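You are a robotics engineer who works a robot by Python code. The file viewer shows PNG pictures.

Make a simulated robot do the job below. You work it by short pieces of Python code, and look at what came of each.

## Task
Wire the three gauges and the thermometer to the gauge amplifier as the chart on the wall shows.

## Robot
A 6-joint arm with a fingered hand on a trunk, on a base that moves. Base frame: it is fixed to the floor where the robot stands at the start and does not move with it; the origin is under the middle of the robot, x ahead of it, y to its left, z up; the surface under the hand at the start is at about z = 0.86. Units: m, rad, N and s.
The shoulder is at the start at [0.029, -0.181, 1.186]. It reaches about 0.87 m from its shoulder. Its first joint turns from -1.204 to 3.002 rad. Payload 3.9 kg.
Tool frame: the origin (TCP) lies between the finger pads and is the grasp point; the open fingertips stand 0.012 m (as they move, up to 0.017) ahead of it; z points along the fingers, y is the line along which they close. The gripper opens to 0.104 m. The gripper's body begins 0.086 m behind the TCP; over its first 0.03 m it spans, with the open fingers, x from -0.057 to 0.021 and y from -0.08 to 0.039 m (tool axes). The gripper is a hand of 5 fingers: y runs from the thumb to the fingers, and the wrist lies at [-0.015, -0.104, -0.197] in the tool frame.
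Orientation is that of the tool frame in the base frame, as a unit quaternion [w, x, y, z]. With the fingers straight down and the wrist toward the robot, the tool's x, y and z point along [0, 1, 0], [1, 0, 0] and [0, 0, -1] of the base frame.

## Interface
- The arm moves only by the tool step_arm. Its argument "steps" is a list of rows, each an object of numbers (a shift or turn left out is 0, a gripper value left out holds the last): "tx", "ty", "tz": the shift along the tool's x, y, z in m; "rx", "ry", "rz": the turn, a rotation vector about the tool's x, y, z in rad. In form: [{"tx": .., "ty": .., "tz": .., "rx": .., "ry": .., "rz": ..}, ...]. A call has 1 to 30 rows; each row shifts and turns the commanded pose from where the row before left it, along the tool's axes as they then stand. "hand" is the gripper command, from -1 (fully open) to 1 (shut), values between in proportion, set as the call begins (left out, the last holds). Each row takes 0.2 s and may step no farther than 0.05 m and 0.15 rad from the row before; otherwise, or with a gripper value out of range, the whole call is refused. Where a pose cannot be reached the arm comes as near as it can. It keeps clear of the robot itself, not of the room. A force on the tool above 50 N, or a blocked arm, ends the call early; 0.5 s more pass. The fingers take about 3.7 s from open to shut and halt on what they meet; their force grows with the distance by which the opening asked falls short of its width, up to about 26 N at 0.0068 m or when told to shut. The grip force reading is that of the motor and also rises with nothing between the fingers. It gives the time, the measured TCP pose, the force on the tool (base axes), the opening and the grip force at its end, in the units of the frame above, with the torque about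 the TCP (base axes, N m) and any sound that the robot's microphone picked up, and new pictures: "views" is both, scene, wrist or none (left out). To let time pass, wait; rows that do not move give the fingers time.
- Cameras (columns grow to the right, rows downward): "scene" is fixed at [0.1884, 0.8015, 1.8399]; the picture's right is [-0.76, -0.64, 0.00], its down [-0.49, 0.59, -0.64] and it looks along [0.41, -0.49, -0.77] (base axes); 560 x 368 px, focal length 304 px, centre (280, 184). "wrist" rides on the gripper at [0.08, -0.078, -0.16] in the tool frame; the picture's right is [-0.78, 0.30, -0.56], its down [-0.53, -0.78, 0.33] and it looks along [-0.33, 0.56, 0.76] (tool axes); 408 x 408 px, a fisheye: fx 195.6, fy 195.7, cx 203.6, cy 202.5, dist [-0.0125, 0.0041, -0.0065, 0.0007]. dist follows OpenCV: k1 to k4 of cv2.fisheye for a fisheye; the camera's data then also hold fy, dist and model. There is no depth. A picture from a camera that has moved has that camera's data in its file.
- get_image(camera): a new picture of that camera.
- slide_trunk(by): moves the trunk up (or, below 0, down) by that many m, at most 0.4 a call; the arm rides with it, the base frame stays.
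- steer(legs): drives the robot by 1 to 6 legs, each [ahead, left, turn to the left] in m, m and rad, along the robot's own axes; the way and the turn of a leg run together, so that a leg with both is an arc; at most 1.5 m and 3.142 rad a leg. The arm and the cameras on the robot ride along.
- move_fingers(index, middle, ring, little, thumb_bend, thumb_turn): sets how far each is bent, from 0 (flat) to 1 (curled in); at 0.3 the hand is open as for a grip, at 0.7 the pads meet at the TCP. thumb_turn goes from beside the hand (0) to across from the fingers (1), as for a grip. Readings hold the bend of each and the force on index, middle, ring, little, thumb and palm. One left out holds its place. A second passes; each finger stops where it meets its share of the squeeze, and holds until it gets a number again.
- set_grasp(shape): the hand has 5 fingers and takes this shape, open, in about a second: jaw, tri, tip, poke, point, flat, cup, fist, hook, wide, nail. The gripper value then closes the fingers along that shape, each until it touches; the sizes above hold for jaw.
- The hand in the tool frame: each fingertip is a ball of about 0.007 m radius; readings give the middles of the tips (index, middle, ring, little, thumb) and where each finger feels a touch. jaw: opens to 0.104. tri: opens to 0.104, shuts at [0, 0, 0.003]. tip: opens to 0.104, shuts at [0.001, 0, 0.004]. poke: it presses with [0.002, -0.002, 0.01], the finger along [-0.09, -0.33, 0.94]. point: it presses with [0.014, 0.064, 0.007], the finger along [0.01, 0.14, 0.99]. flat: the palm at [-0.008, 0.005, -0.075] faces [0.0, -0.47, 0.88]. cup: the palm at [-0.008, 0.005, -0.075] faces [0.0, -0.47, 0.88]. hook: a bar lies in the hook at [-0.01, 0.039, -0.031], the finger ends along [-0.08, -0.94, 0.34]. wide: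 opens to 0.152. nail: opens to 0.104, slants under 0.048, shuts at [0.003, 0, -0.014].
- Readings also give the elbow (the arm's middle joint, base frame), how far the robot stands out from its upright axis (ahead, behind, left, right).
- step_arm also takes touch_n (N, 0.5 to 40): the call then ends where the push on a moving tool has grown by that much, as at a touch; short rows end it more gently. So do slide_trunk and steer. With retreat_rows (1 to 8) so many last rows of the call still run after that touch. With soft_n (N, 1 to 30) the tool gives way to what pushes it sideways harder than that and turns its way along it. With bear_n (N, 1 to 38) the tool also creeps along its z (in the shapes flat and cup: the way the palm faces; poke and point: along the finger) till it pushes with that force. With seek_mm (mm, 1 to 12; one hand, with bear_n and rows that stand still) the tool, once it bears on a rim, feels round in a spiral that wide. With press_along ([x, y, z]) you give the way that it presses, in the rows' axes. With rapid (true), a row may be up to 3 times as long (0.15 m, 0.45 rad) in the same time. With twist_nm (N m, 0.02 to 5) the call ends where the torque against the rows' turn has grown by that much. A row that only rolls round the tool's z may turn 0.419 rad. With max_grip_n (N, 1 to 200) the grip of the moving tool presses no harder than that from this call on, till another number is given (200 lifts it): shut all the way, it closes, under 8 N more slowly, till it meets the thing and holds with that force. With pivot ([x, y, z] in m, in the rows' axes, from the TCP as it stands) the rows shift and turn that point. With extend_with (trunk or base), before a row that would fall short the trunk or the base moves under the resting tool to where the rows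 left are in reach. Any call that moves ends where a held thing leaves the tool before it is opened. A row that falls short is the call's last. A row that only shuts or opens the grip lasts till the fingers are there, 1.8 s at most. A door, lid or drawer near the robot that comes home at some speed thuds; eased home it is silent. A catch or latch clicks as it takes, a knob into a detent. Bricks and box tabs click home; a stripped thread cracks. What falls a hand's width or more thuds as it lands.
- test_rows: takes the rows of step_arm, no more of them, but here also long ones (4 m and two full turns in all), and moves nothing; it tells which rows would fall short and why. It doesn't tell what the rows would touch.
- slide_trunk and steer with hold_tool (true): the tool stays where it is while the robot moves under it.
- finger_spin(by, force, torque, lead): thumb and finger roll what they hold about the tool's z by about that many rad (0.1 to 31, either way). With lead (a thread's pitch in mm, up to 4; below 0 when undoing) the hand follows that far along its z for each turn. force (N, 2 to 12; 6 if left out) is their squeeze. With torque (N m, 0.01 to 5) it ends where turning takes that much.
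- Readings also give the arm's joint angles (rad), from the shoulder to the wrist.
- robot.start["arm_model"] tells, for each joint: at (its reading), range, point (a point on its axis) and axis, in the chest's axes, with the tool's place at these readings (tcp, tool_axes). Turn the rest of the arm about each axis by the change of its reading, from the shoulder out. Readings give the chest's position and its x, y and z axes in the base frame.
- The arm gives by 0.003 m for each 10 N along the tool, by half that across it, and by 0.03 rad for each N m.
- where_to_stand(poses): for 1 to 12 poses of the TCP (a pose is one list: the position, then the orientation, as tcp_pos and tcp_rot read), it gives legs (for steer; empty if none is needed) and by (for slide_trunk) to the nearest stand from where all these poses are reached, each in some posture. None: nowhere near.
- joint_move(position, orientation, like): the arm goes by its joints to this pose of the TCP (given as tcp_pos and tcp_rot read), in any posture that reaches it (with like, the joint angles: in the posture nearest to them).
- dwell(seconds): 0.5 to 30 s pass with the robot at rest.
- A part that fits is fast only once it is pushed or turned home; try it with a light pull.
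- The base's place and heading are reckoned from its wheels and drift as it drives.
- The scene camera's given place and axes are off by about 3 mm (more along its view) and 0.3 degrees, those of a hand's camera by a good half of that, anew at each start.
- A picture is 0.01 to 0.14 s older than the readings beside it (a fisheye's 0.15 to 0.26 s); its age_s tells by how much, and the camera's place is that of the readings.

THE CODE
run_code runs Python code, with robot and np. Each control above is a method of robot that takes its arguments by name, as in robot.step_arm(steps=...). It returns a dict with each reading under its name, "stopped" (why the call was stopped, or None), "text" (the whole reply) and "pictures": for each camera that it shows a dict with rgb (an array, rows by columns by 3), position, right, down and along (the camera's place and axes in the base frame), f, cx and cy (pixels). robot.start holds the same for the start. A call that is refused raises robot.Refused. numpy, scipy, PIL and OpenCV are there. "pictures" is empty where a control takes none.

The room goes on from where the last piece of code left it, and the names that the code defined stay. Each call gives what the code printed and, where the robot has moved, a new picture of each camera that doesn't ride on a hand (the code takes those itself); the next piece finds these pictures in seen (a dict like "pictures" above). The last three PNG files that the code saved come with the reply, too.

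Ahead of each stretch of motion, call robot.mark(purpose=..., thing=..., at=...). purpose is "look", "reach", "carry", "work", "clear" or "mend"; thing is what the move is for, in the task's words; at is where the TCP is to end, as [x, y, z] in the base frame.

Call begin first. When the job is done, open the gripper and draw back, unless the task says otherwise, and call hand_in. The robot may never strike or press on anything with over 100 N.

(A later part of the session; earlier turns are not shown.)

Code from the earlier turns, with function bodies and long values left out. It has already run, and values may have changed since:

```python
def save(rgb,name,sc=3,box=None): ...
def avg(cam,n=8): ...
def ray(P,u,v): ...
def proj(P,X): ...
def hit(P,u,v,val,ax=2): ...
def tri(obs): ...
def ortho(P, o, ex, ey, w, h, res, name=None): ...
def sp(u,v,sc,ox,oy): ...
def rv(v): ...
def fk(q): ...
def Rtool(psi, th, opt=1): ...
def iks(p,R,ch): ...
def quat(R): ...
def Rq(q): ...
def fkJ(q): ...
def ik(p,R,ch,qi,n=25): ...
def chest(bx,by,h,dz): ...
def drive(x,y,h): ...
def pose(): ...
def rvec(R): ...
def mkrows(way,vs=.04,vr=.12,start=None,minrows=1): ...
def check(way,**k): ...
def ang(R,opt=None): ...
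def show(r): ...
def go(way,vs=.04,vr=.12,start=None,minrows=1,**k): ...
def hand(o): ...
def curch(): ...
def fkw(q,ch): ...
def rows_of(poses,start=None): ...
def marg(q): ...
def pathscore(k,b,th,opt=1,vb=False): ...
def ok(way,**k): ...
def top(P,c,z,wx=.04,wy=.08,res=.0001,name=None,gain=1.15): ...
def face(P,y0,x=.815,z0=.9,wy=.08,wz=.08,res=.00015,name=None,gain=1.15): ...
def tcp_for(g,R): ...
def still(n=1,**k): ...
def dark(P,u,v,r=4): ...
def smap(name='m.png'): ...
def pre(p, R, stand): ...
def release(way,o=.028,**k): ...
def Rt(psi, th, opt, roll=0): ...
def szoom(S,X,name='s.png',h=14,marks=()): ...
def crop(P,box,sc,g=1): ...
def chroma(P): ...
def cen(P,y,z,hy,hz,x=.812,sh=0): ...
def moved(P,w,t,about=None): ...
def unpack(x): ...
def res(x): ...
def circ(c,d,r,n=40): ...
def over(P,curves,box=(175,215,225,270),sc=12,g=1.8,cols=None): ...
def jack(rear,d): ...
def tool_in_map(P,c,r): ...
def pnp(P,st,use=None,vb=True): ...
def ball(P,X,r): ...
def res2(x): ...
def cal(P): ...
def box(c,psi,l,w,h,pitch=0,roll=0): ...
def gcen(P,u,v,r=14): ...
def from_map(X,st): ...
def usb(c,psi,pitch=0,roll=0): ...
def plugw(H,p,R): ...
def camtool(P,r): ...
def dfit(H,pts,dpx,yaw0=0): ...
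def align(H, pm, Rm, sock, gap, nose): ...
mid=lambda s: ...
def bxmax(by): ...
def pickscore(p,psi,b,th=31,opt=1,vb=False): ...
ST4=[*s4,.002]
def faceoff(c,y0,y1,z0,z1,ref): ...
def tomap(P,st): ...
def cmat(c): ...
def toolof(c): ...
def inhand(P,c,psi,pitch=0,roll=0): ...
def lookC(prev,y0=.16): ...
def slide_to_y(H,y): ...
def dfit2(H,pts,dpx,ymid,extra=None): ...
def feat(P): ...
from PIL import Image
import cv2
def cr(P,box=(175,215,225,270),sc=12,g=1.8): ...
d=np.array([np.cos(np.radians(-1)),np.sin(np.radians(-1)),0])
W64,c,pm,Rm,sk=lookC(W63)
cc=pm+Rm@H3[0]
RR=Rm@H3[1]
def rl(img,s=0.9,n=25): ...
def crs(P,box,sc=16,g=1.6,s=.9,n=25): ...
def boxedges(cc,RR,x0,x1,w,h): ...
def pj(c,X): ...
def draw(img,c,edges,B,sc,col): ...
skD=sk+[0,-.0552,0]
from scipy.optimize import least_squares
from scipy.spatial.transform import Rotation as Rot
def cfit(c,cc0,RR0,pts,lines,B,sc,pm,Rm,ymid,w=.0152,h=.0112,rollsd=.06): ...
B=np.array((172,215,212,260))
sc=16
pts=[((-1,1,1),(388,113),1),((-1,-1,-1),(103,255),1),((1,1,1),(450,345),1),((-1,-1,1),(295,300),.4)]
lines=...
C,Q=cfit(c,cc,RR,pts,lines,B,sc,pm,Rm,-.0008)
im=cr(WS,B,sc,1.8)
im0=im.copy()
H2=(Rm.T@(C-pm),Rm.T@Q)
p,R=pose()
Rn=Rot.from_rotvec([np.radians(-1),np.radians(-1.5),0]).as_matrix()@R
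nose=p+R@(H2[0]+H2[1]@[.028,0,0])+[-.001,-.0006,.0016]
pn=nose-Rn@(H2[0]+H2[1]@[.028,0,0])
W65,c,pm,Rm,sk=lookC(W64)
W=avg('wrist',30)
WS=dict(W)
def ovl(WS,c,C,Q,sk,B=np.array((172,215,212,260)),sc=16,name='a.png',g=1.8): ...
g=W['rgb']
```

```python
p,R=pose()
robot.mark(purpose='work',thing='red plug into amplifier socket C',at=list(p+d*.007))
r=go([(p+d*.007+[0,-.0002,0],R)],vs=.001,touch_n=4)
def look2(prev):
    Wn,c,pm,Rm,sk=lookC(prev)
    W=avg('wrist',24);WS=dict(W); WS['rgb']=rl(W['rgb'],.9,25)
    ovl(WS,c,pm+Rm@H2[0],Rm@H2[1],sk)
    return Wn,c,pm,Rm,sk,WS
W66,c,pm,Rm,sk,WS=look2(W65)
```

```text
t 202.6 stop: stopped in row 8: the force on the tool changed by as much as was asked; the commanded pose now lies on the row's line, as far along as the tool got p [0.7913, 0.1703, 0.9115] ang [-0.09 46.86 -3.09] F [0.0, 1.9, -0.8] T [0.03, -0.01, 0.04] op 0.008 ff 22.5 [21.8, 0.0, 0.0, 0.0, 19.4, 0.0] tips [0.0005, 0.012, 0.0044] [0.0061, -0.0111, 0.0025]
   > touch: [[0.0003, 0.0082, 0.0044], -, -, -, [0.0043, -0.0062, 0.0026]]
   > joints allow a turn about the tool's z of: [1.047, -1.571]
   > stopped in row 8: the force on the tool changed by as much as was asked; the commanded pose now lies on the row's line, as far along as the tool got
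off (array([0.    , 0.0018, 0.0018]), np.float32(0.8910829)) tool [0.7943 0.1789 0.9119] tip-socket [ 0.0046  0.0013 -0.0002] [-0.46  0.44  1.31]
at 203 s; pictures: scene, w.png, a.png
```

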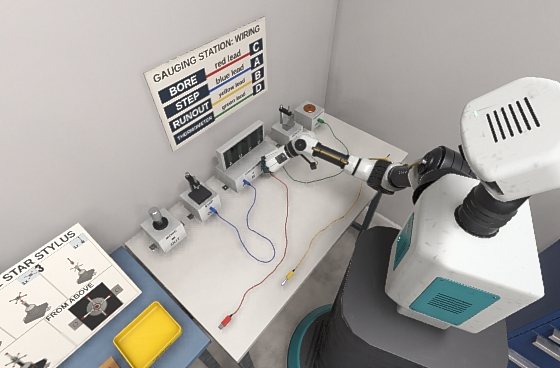

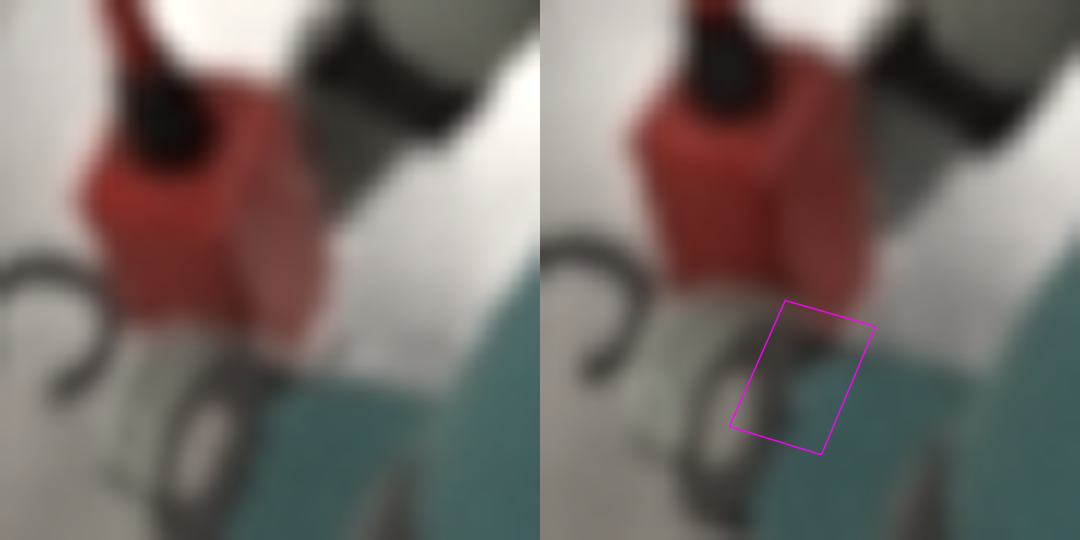

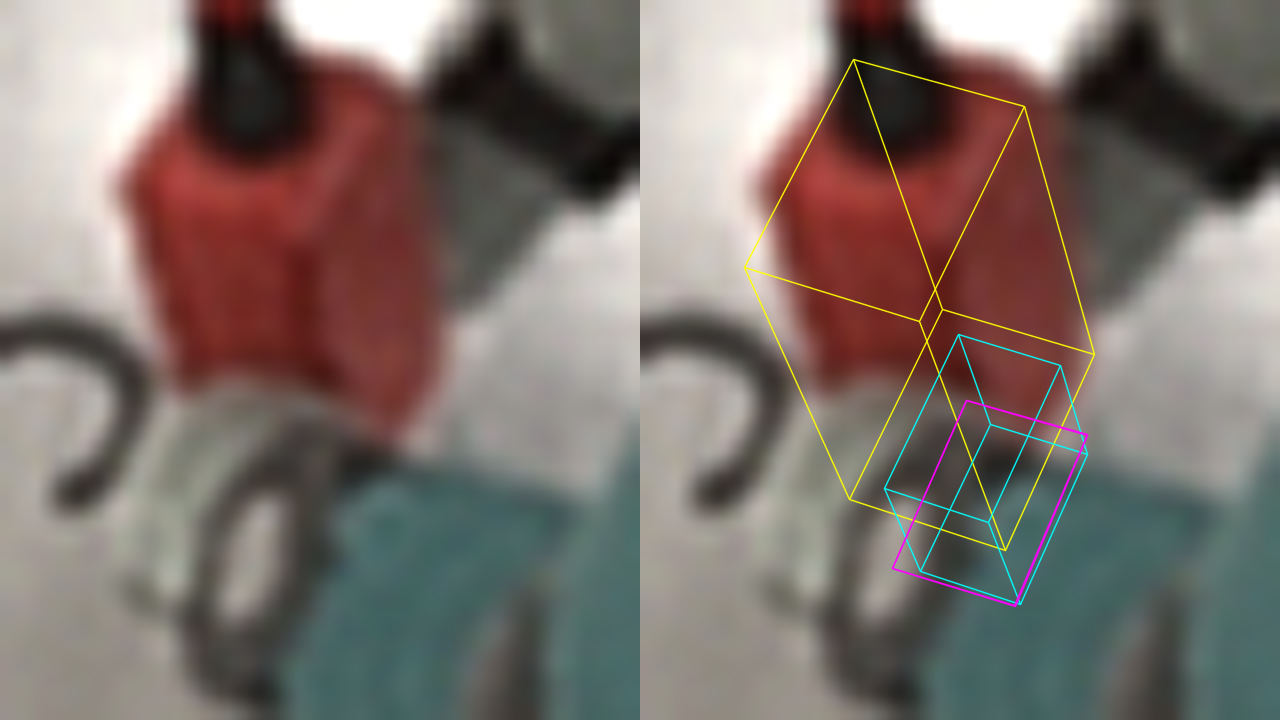

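```python
pts=[((-1,1,1),(410,78),.7),((-1,-1,-1),(113,183),1),((1,1,1),(452,340),.7),((-1,-1,1),(305,240),.6)]
lines=[((-1,-1,-1),(1,-1,-1),(172,380)),((1,1,1),(1,-1,1),(410,430)),((-1,1,1),(-1,1,-1),(340,50)),((-1,1,-1),(-1,-1,-1),(180,105))]
C,Q=cfit(c,pm+Rm@H2[0],Rm@H2[1],pts,lines,B,sc,pm,Rm,.0007,rollsd=.2)
print('nose-sock',C+Q@[.028,0,0]-sk)
ovl(WS,c,C,Q,sk)
r=robot.get_image(camera='wrist');print(r['text'])
```

```text
cost 1.09 centre [0.7884 0.1807 0.9052] yaw -6.7 pitchup -0.5 roll 5.6
nose-sock [ 0.0042  0.0007 -0.0012]
taken
at 203 s; pictures: a.png
```

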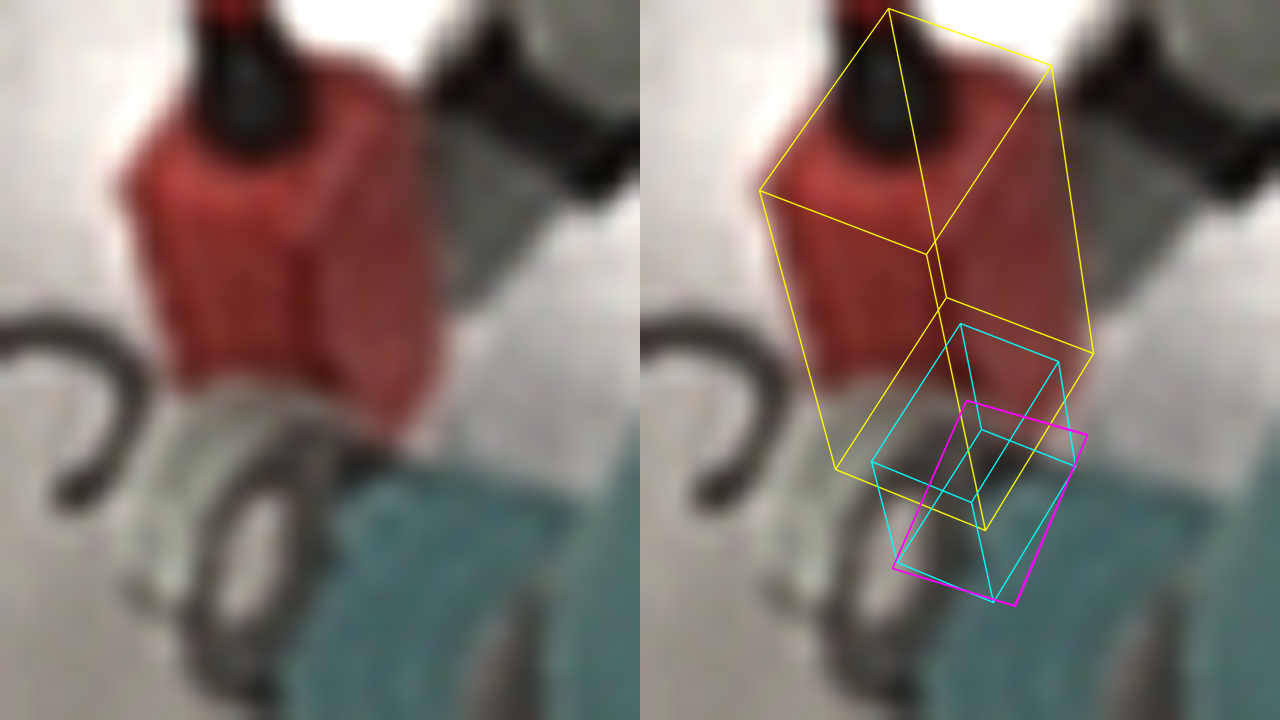

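```python
H2=(Rm.T@(C-pm),Rm.T@Q)
p,R=pose()
robot.mark(purpose='work',thing='red plug into amplifier socket C',at=list(p+[.002,-.0023,0]))
r=go([(p+np.array([.002,-.0023,0]),R)],vs=.001,touch_n=8)
W67,c,pm,Rm,sk,WS=look2(W66)
```

```text
t 204.0 stop: None p [0.7925, 0.1699, 0.9111] ang [ 0.07 46.81 -3.02] F [-2.6, 5.8, -0.2] T [-0.01, 0.0, 0.08] op 0.0077 ff 25.8 [28.3, 0.1, 0.0, 0.1, 22.2, 0.0] tips [0.0005, 0.012, 0.0044] [0.0055, -0.0105, 0.0023]
   > touch: [[0.0013, 0.0092, 0.0042], -, -, -, [0.0055, -0.0057, 0.0016]]
   > joints allow a turn about the tool's z of: [1.047, -1.571]
off (array([ 0.    ,  0.0014, -0.001 ]), np.float32(0.9286964)) tool [0.7931 0.1773 0.9095] tip-socket [ 0.003  -0.0005 -0.0009] [-6.49 -0.66  5.57]
at 204 s; pictures: scene, w.png, a.png
```

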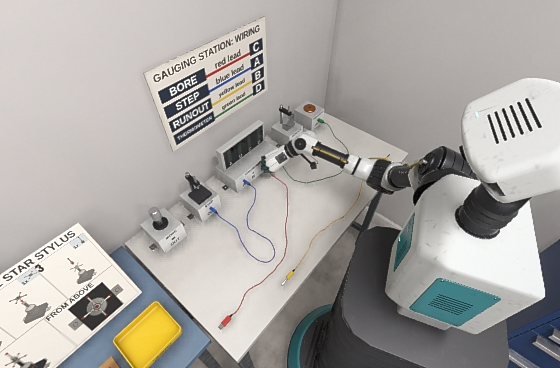

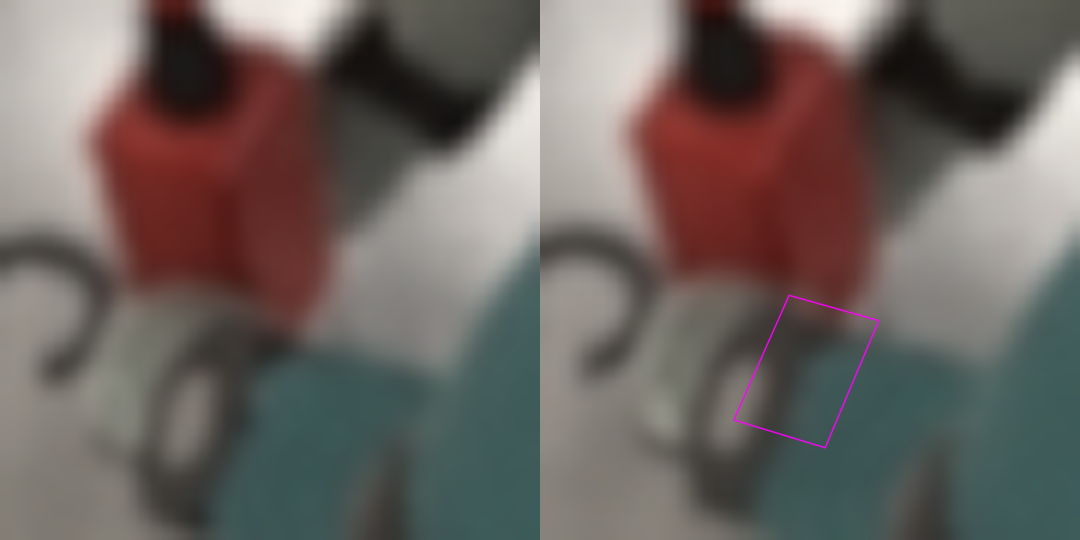

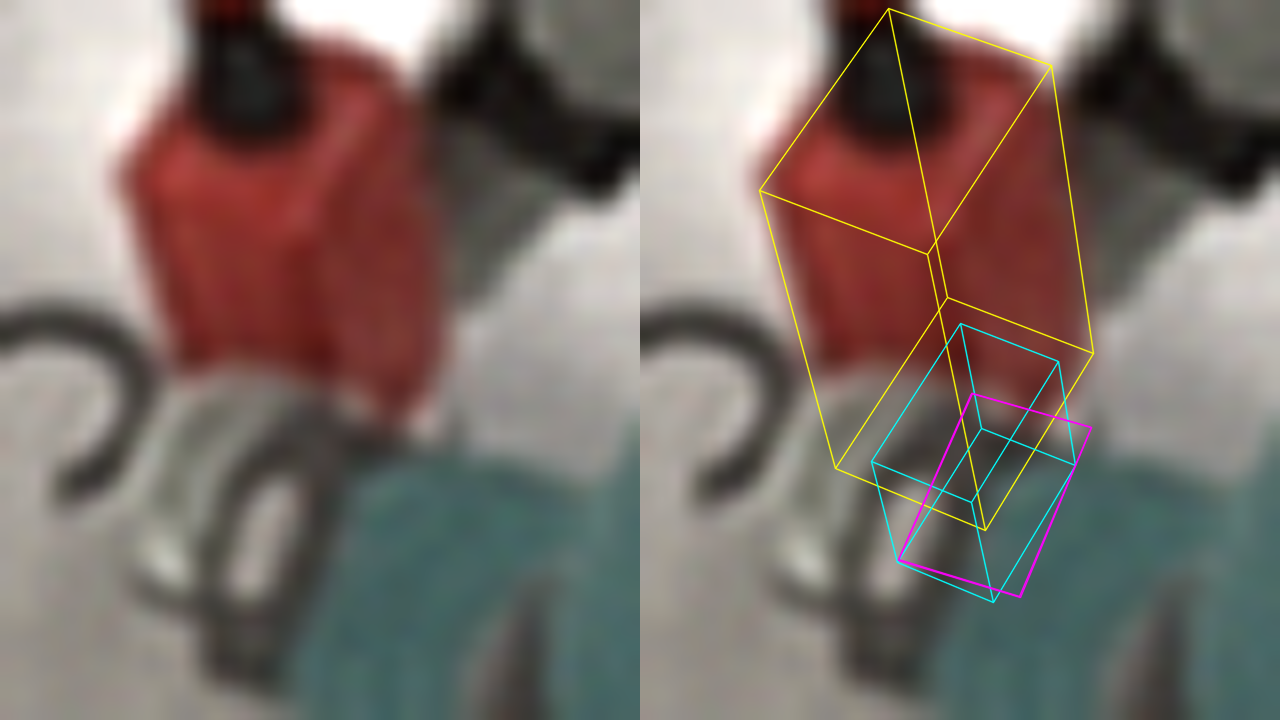

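```python
p,R=pose()
Rn=Rot.from_rotvec([np.radians(-3),0,np.radians(5)]).as_matrix()@R
robot.mark(purpose='work',thing='red plug into amplifier socket C',at=list(p+[.003,0,0]))
r=go([(p+np.array([.0005,.0002,0]),Rn),(p+np.array([.0035,.0002,0]),Rn)],vs=.001,vr=.035,touch_n=9)
W68,c,pm,Rm,sk,WS=look2(W67)
```

```text
t 206.0 stop: None p [0.7954, 0.1709, 0.912] ang [ 4.69 47.03 -5.91] F [-4.2, 3.3, -0.5] T [0.05, 0.02, 0.06] op 0.0076 ff 26.4 [28.2, 0.0, 0.0, 0.0, 25.0, 0.0] tips [0.0005, 0.012, 0.0044] [0.0055, -0.0105, 0.0023]
   > touch: [[0.0019, 0.0093, 0.0043], -, -, -, [0.0033, -0.0063, 0.0016]]
   > joints allow a turn about the tool's z of: [1.047, -1.396]
off (array([0.    , 0.0022, 0.0002]), np.float32(0.8921894)) tool [0.7976 0.1775 0.9112] tip-socket [ 0.0076  0.0004 -0.0002] [-1.98 -0.11  2.69]
at 206 s; pictures: scene, w.png, a.png
```

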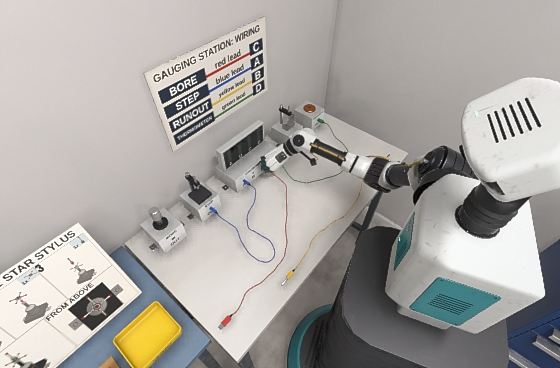

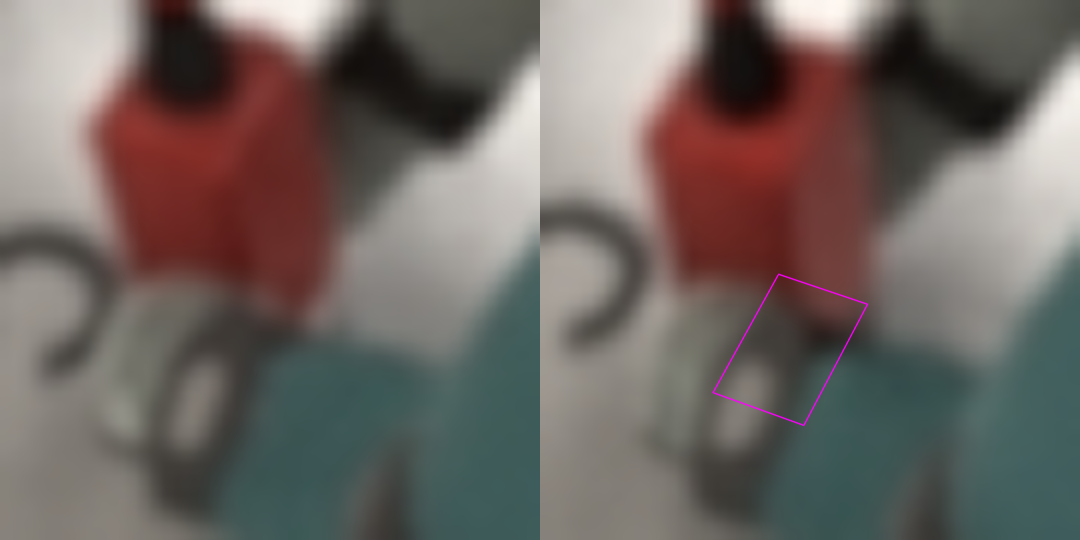

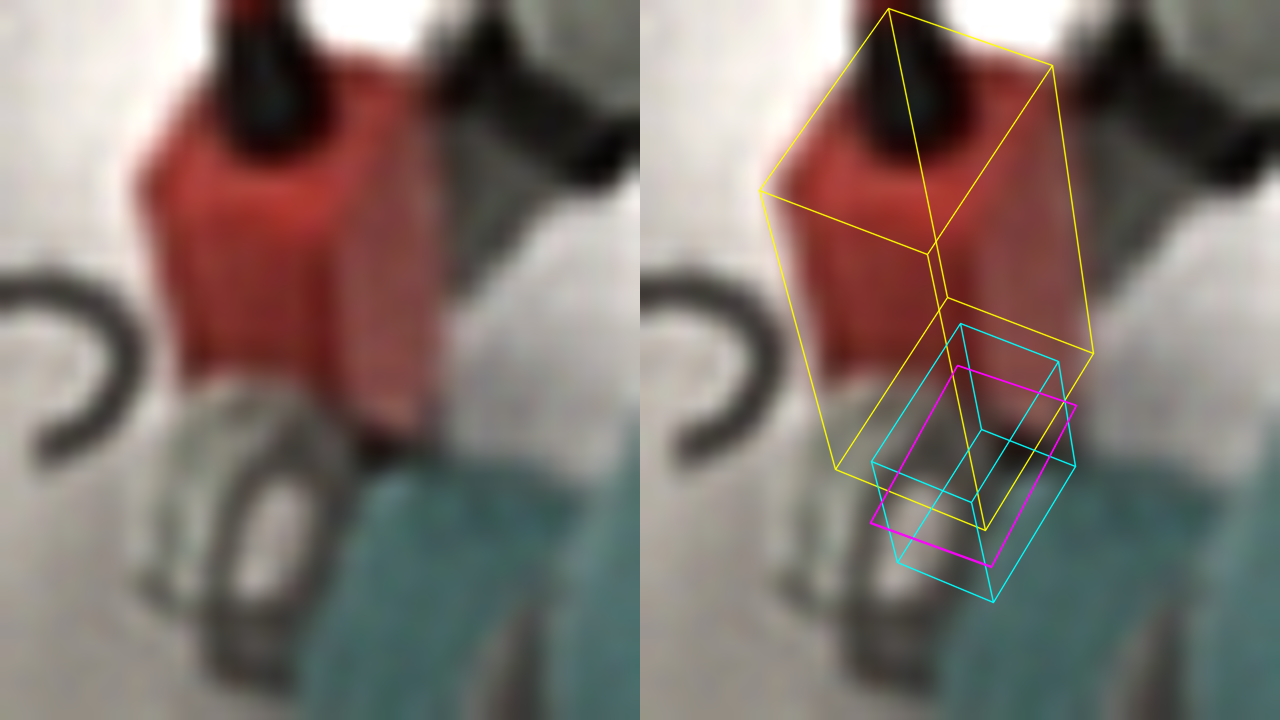

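```python
p,R=pose()
robot.mark(purpose='work',thing='red plug in amplifier socket C',at=list(p+[-.007,0,-.0015]))
r=still(1,hand=hand(.021))
p,R=pose()
Rn=Rt(2,47,-1,-2.5)
r=go([(p+np.array([-.0078,.0006,-.0015]),Rn)],vs=.004,vr=.05)
W69,c,pm,Rm,sk=lookC(W68)
W=avg('wrist',24);WS=dict(W); WS['rgb']=rl(W['rgb'],.9,25)
ovl(WS,c,sk+[-.021,0,0],np.eye(3),sk)
```

```text
t 208.2 stop: None p [0.7959, 0.1711, 0.912] ang [ 4.59 46.93 -5.86] F [0.0, -0.1, -0.7] T [0.01, 0.01, 0.01] op 0.0237 ff 0.2 [0.1, 0.1, 0.0, 0.0, 0.1, 0.1] tips [0.0001, 0.0182, 0.0039] [0.0012, -0.0191, 0.0032]
   > mean force: [-0.51, 0.59, -0.48]
   > joints allow a turn about the tool's z of: [1.047, -1.396]
t 209.7 stop: None p [0.7874, 0.169, 0.91] ang [ 2.05 47.13  2.11] F [1.2, -0.1, -0.3] T [0.0, 0.0, 0.01] op 0.021 ff 0.1 [0.1, 0.0, 0.1, 0.0, 0.0, 0.0] tips [0.0001, 0.0182, 0.0039] [-0.0002, -0.0183, 0.003]
   > joints allow a turn about the tool's z of: [1.047, -1.571]
off (array([0.    , 0.0016, 0.0004]), np.float32(0.4779999)) tool [0.7906 0.1748 0.9095] tip-socket [ 0.0005 -0.0017 -0.0023] [-4.47 -1.04 10.82]
at 210 s; pictures: scene, w.png, a.png
```

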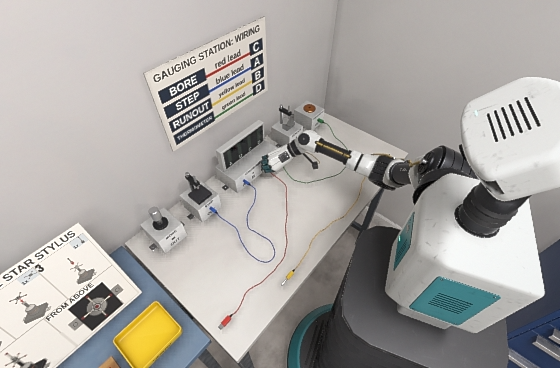

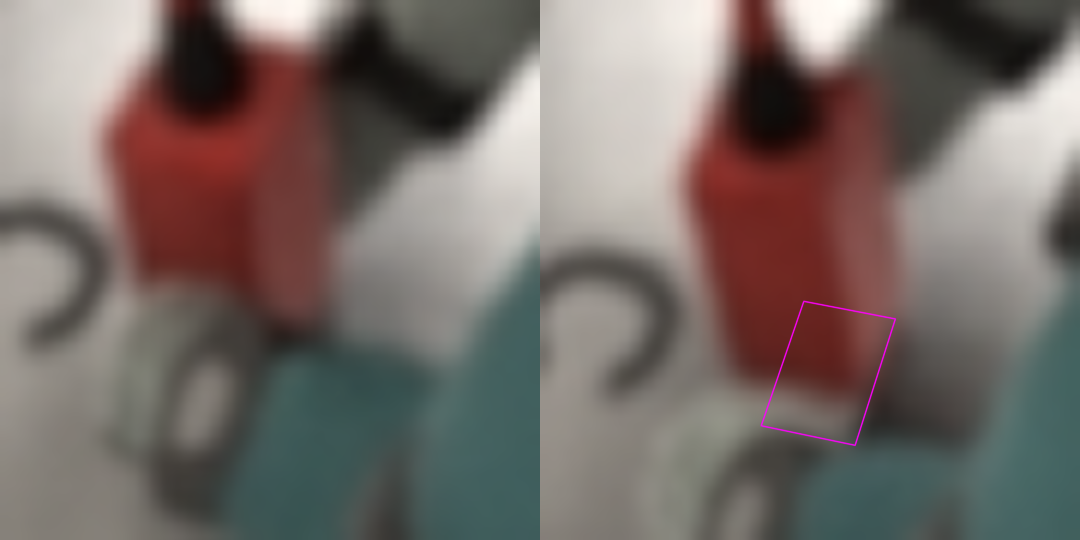

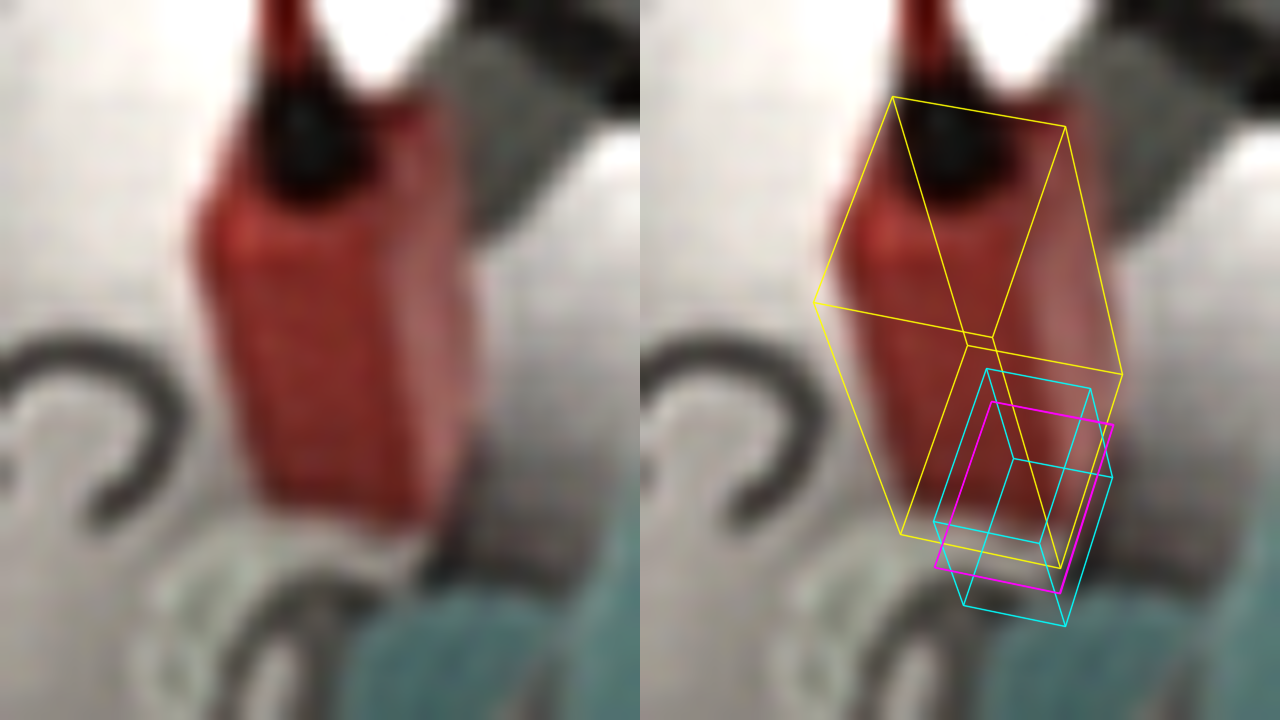

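```python
def sfit(c,sk,pts,lines,B,sc,w=.0152,h=.0112):
    B=np.array(B)
    def px(q): return np.array(q)/sc-.5+B[:2]
    S=np.array([.015,w/2,h/2])
    def mk(x):
        Q=Rot.from_rotvec(x[:3]).as_matrix()
        return sk+np.array([0,x[4],x[5]])*1e-3-Q[:,0]*(.028-x[3]*1e-3),Q
    def f(x):
        C,Q=mk(x);e=[]
        for s,q,wt in pts: e+=list(wt*(pj(c,C+Q@(S*np.array(s)))-px(q)))
        for s1,s2,q in lines:
            a=pj(c,C+Q@(S*np.array(s1)));b=pj(c,C+Q@(S*np.array(s2)));t=(b-a)/np.linalg.norm(b-a);dq=px(q)-a
            e.append(t[0]*dq[1]-t[1]*dq[0])
        return e+[x[4]/1.,x[5]/1.,x[0]/.15]
    o=least_squares(f,[0,0,0,7,0,0]);C,Q=mk(o.x)
    print('cost',round(o.cost,2),'rpy',np.degrees(o.x[:3]).round(1),'depth,dy,dz',o.x[3:].round(1),C)
    return C,Q
pts=[((-1,1,1),(450,100),.7),((-1,-1,-1),(188,232),1),((1,1,1),(492,370),.7),((-1,-1,1),(372,265),.5),((1,-1,-1),(258,505),.8),((1,-1,1),(432,540),.8)]
lines=[((-1,-1,-1),(1,-1,-1),(228,400)),((-1,1,-1),(-1,-1,-1),(225,150))]
C,Q=sfit(c,sk,pts,lines,B,sc)
ovl(WS,c,C,Q,sk)
print('plug centre - tool',C-pm, 'in tool',Rm.T@(C-pm))
```

```text
cost 0.87 rpy [ 1.8  0.1 -5.4] depth,dy,dz [6.  0.1 0.2] [0.7901 0.1787 0.905 ]
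plug centre - tool [-0.0005  0.0039 -0.0045] in tool [0.0036 0.0037 0.003 ]
at 210 s; pictures: a.png
```

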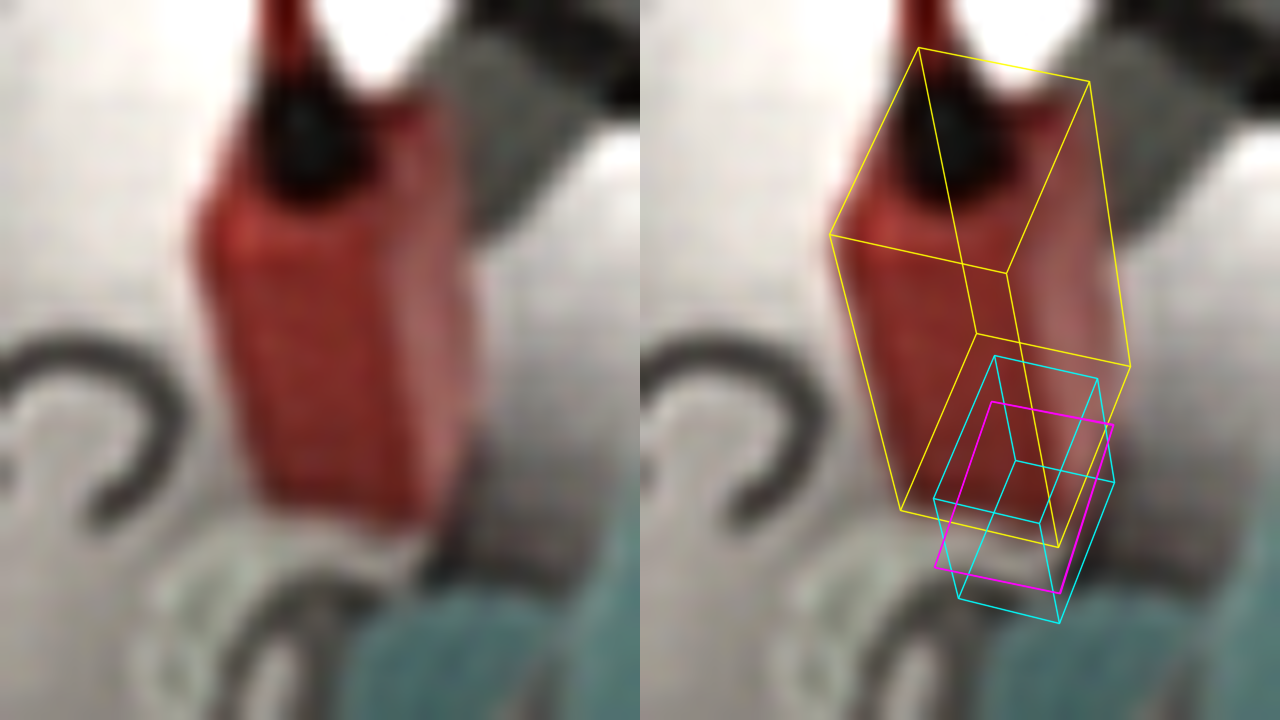

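```python
p,R=pose()
Rn=Rt(3,47,-1,2.5)
robot.mark(purpose='work',thing='red plug in amplifier socket C',at=list(p+[0,.0012,0]))
r=go([(p+np.array([0,.0012,.0003]),Rn)],vs=.004,vr=.1)
r=still(1,hand=1)
W70,c,pm,Rm,sk=lookC(W69)
W=avg('wrist',24);WS=dict(W); WS['rgb']=rl(W['rgb'],.9,25)
ovl(WS,c,sk+[-.022,0,0],np.eye(3),sk)
```

```text
t 210.5 stop: None p [0.7898, 0.1706, 0.9092] ang [ 3.16 47.14 -2.5 ] F [0.4, -0.3, 0.3] T [0.01, 0.01, 0.02] op 0.021 ff 0.0 [0.1, 0.1, 0.0, 0.0, 0.0, 0.1] tips [0.0001, 0.0182, 0.0039] [-0.0002, -0.0183, 0.003]
   > joints allow a turn about the tool's z of: [1.047, -1.571]
t 212.5 stop: None p [0.7903, 0.1706, 0.909] ang [ 3.05 47.14 -2.46] F [2.7, -1.3, -0.5] T [-0.03, -0.04, -0.04] op 0.0097 ff 25.7 [22.5, 0.1, 0.0, 0.0, 24.3, 0.0] tips [0.0008, 0.0122, 0.0038] [-0.0007, -0.0108, 0.0036]
   > mean force: [0.72, -0.36, -0.11]
   > touch: [[0.0017, 0.0086, 0.0036], -, -, -, [-0.0004, -0.0058, 0.0035]]
   > joints allow a turn about the tool's z of: [1.047, -1.571]
off (array([0.    , 0.0006, 0.0012]), np.float32(0.8737969)) tool [0.7925 0.176  0.9101] tip-socket [ 0.0024  0.0002 -0.0024] [-3.59 -0.44  6.36]
at 212 s; pictures: scene, w.png, a.png
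```

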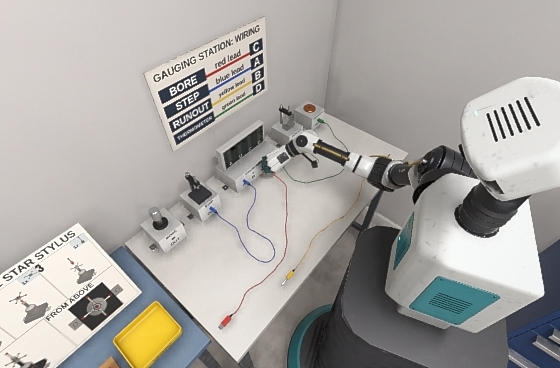

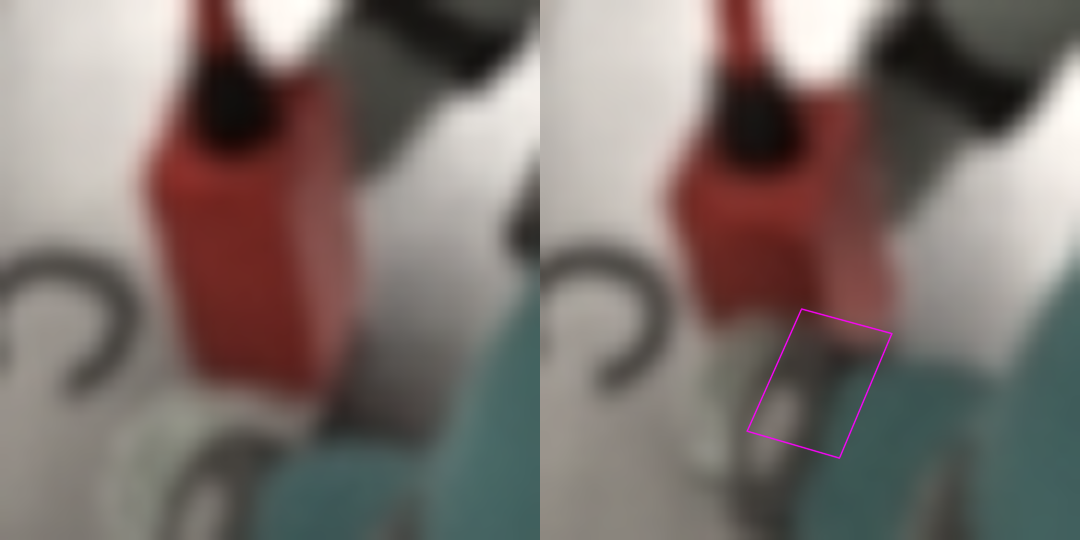

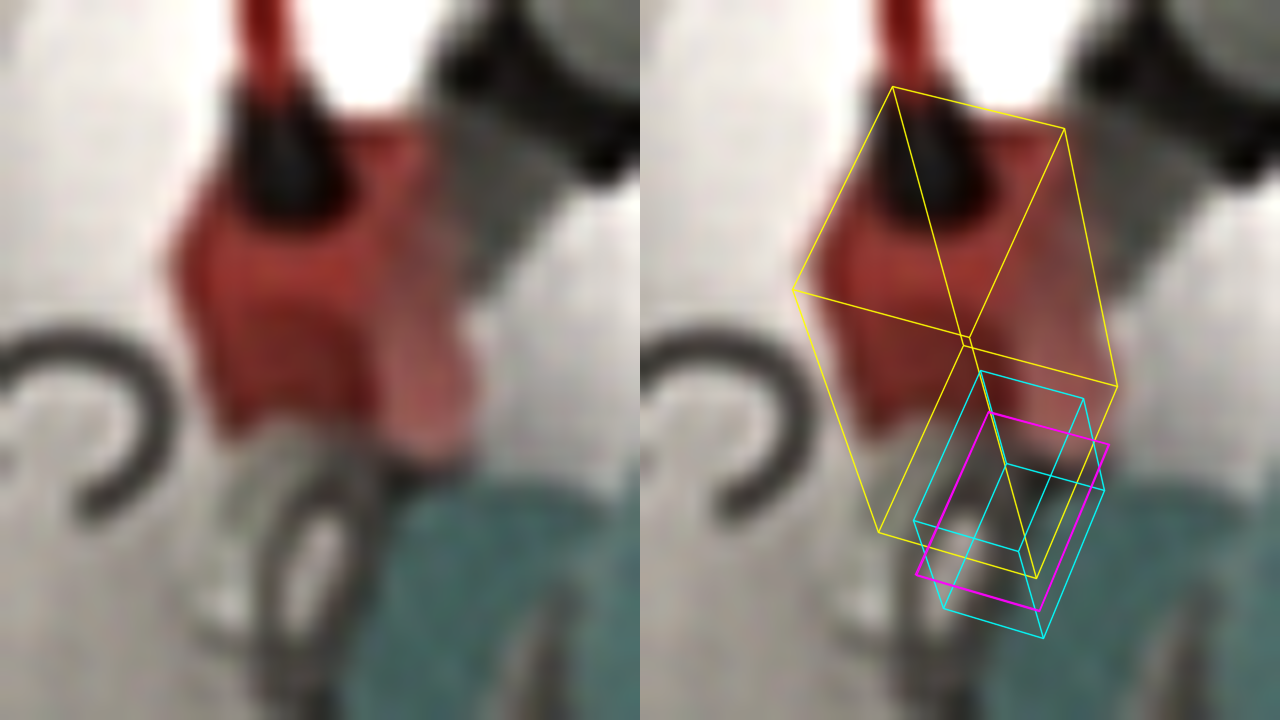

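```python
p,R=pose()
robot.mark(purpose='work',thing='red plug home in amplifier socket C',at=list(p+d*.007))
r=go([(p+d*.0135+[0,-.0005,0],R)],vs=.002,touch_n=19)
W71,c,pm,Rm,sk=lookC(W70)
W=avg('wrist',24);WS=dict(W); WS['rgb']=rl(W['rgb'],.9,25)
ovl(WS,c,sk+[-.015,0,0],np.eye(3),sk)
```

```text
t 214.5 stop: None p [0.7947, 0.1698, 0.9116] ang [ 3.31 46.78 -2.18] F [-13.9, -0.4, 0.3] T [-0.03, 0.06, -0.02] op 0.01 ff 26.5 [25.3, 0.0, 0.1, 0.0, 27.0, 0.1] tips [0.0013, 0.0127, 0.0046] [0.0014, -0.0107, 0.0029]
   > touch: [[0.001, 0.0091, 0.0033], -, -, -, [0.0016, -0.006, 0.003]]
   > joints allow a turn about the tool's z of: [1.047, -1.571]
off (array([ 0.    ,  0.0012, -0.0006]), np.float32(0.9200924)) tool [0.7963 0.1766 0.9096] tip-socket [ 0.0062  0.0004 -0.0013] [-3.37 -0.83  6.39]
at 215 s; pictures: scene, w.png, a.png
```

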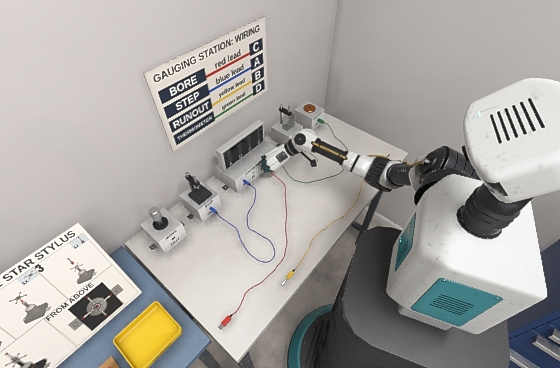

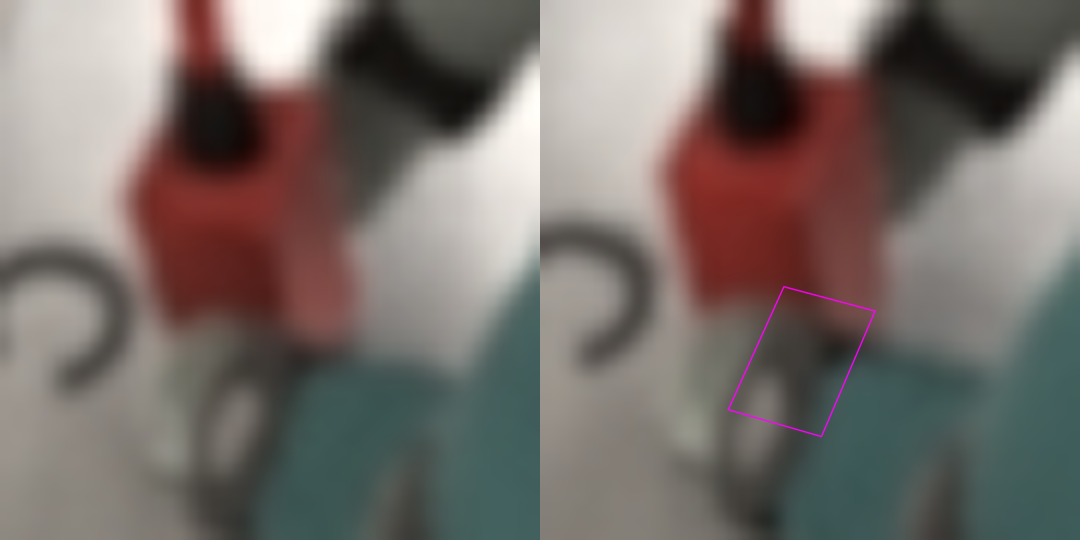

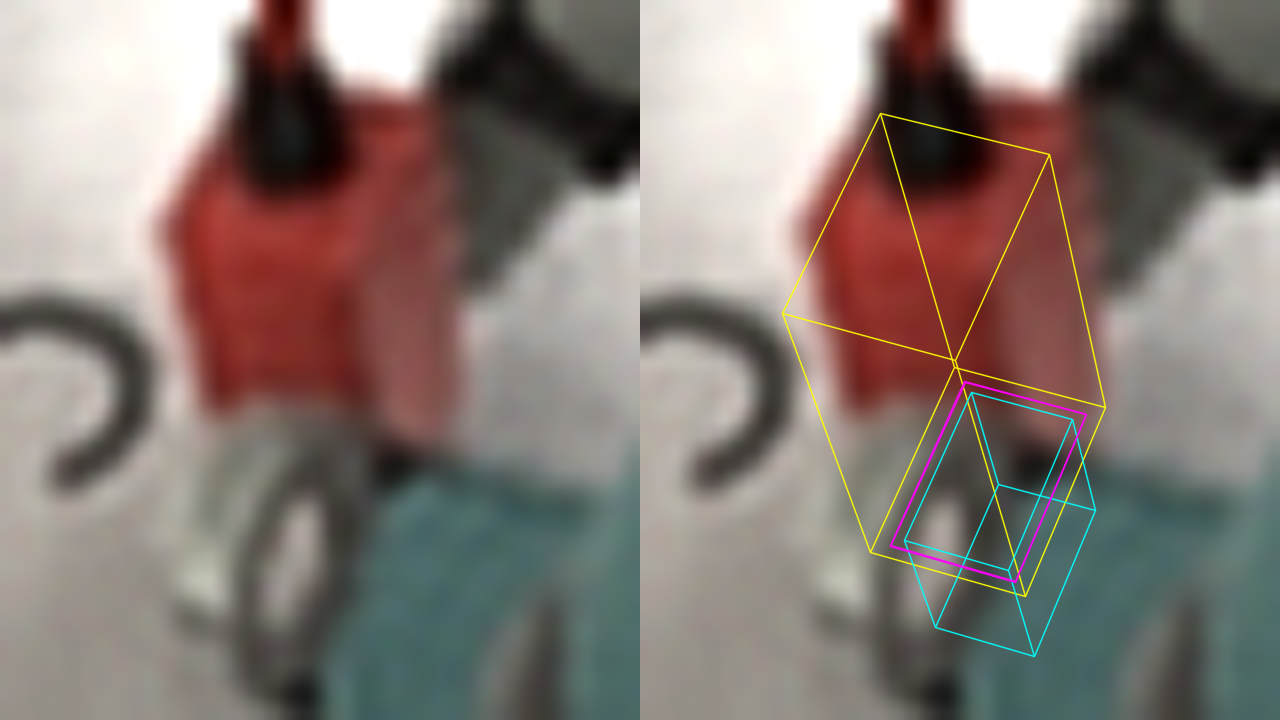

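```python
p,R=pose()
r=go([(p+d*.006+[0,-.001,-.0015],R)],vs=.002,touch_n=8)
W72,c,pm,Rm,sk=lookC(W71)
W=avg('wrist',24);WS=dict(W); WS['rgb']=rl(W['rgb'],.9,25)
ovl(WS,c,sk+[-.015,0,0],np.eye(3),sk)
```

```text
t 215.7 stop: None p [0.7988, 0.1691, 0.9098] ang [ 3.41 46.88 -2.23] F [-17.4, -0.5, 5.1] T [-0.02, 0.0, 0.03] op 0.0105 ff 26.2 [27.8, 0.1, 0.0, 0.1, 32.0, 0.0] tips [0.0013, 0.0127, 0.0046] [0.0018, -0.0097, 0.0021]
   > touch: [[0.0013, 0.0088, 0.003], -, -, -, [0.001, -0.0062, 0.0026]]
   > joints allow a turn about the tool's z of: [1.047, -1.396]
   > heard: snap
off (array([0.    , 0.    , 0.0004]), np.float32(0.8636578)) tool [0.8011 0.1749 0.9097] tip-socket [ 0.011  -0.0002 -0.0021] [-3.34 -0.76  6.34]
at 216 s; pictures: scene, w.png, a.png
```

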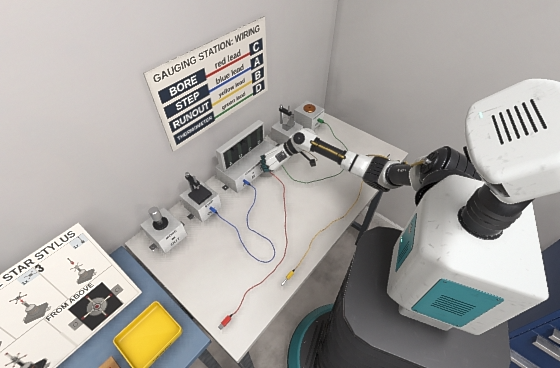

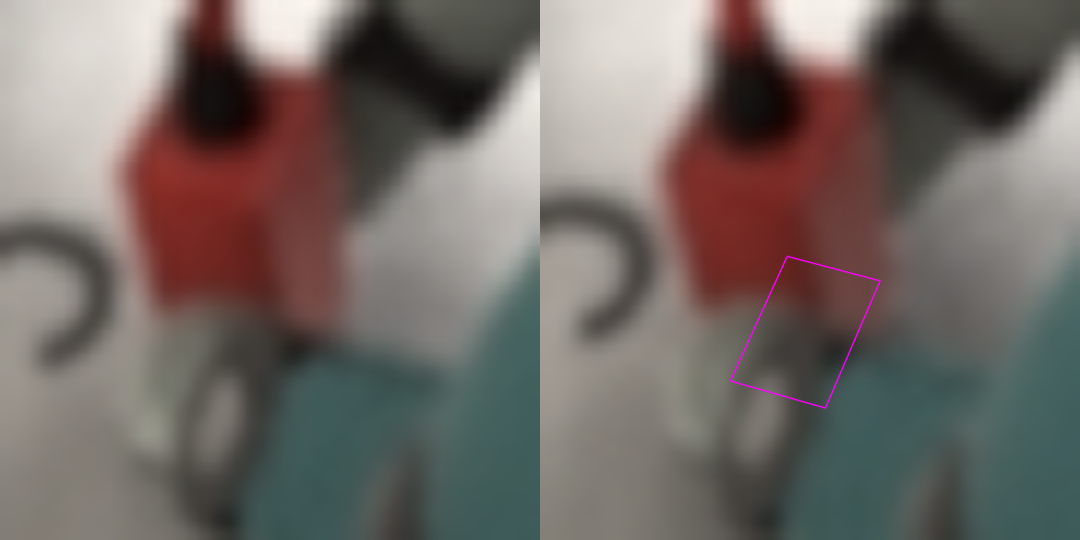

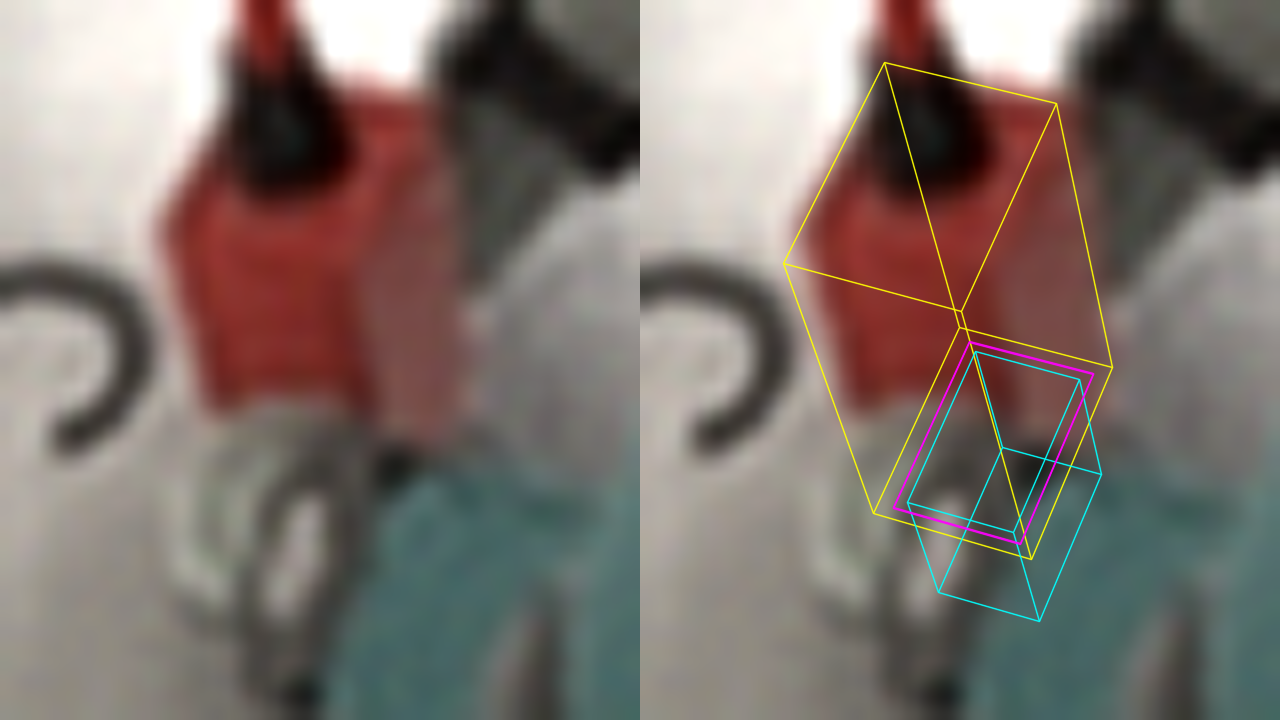

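```python
p,R=pose()
robot.mark(purpose='work',thing='light pull on red plug in socket C',at=list(p-d*.003))
r=go([(p-d*.0128+[0,.0003,.0015],R)],vs=.0035)
W73,c,pm,Rm,sk=lookC(W72)
W=avg('wrist',24);WS=dict(W); WS['rgb']=rl(W['rgb'],.9,25)
ovl(WS,c,sk+[-.015,0,0],np.eye(3),sk)
smap()
```

```text
t 217.0 stop: None p [0.7966, 0.1686, 0.9101] ang [ 3.25 47.14 -2.29] F [3.7, 1.1, -0.2] T [0.05, 0.02, -0.01] op 0.0093 ff 25.8 [24.6, 0.1, 0.1, 0.0, 24.0, 0.0] tips [0.0013, 0.0127, 0.0046] [0.0009, -0.0099, 0.0017]
   > touch: [[0.0013, 0.0092, 0.0044], -, -, -, [0.0013, -0.0067, 0.0028]]
   > joints allow a turn about the tool's z of: [1.047, -1.571]
off (array([0.    , 0.001 , 0.0002]), np.float32(0.88933897)) tool [0.7989 0.1756 0.91  ] tip-socket [ 0.0088 -0.0005 -0.0015] [-3.36 -0.39  6.37]
at 217 s; pictures: scene, w.png, a.png, m.png
```

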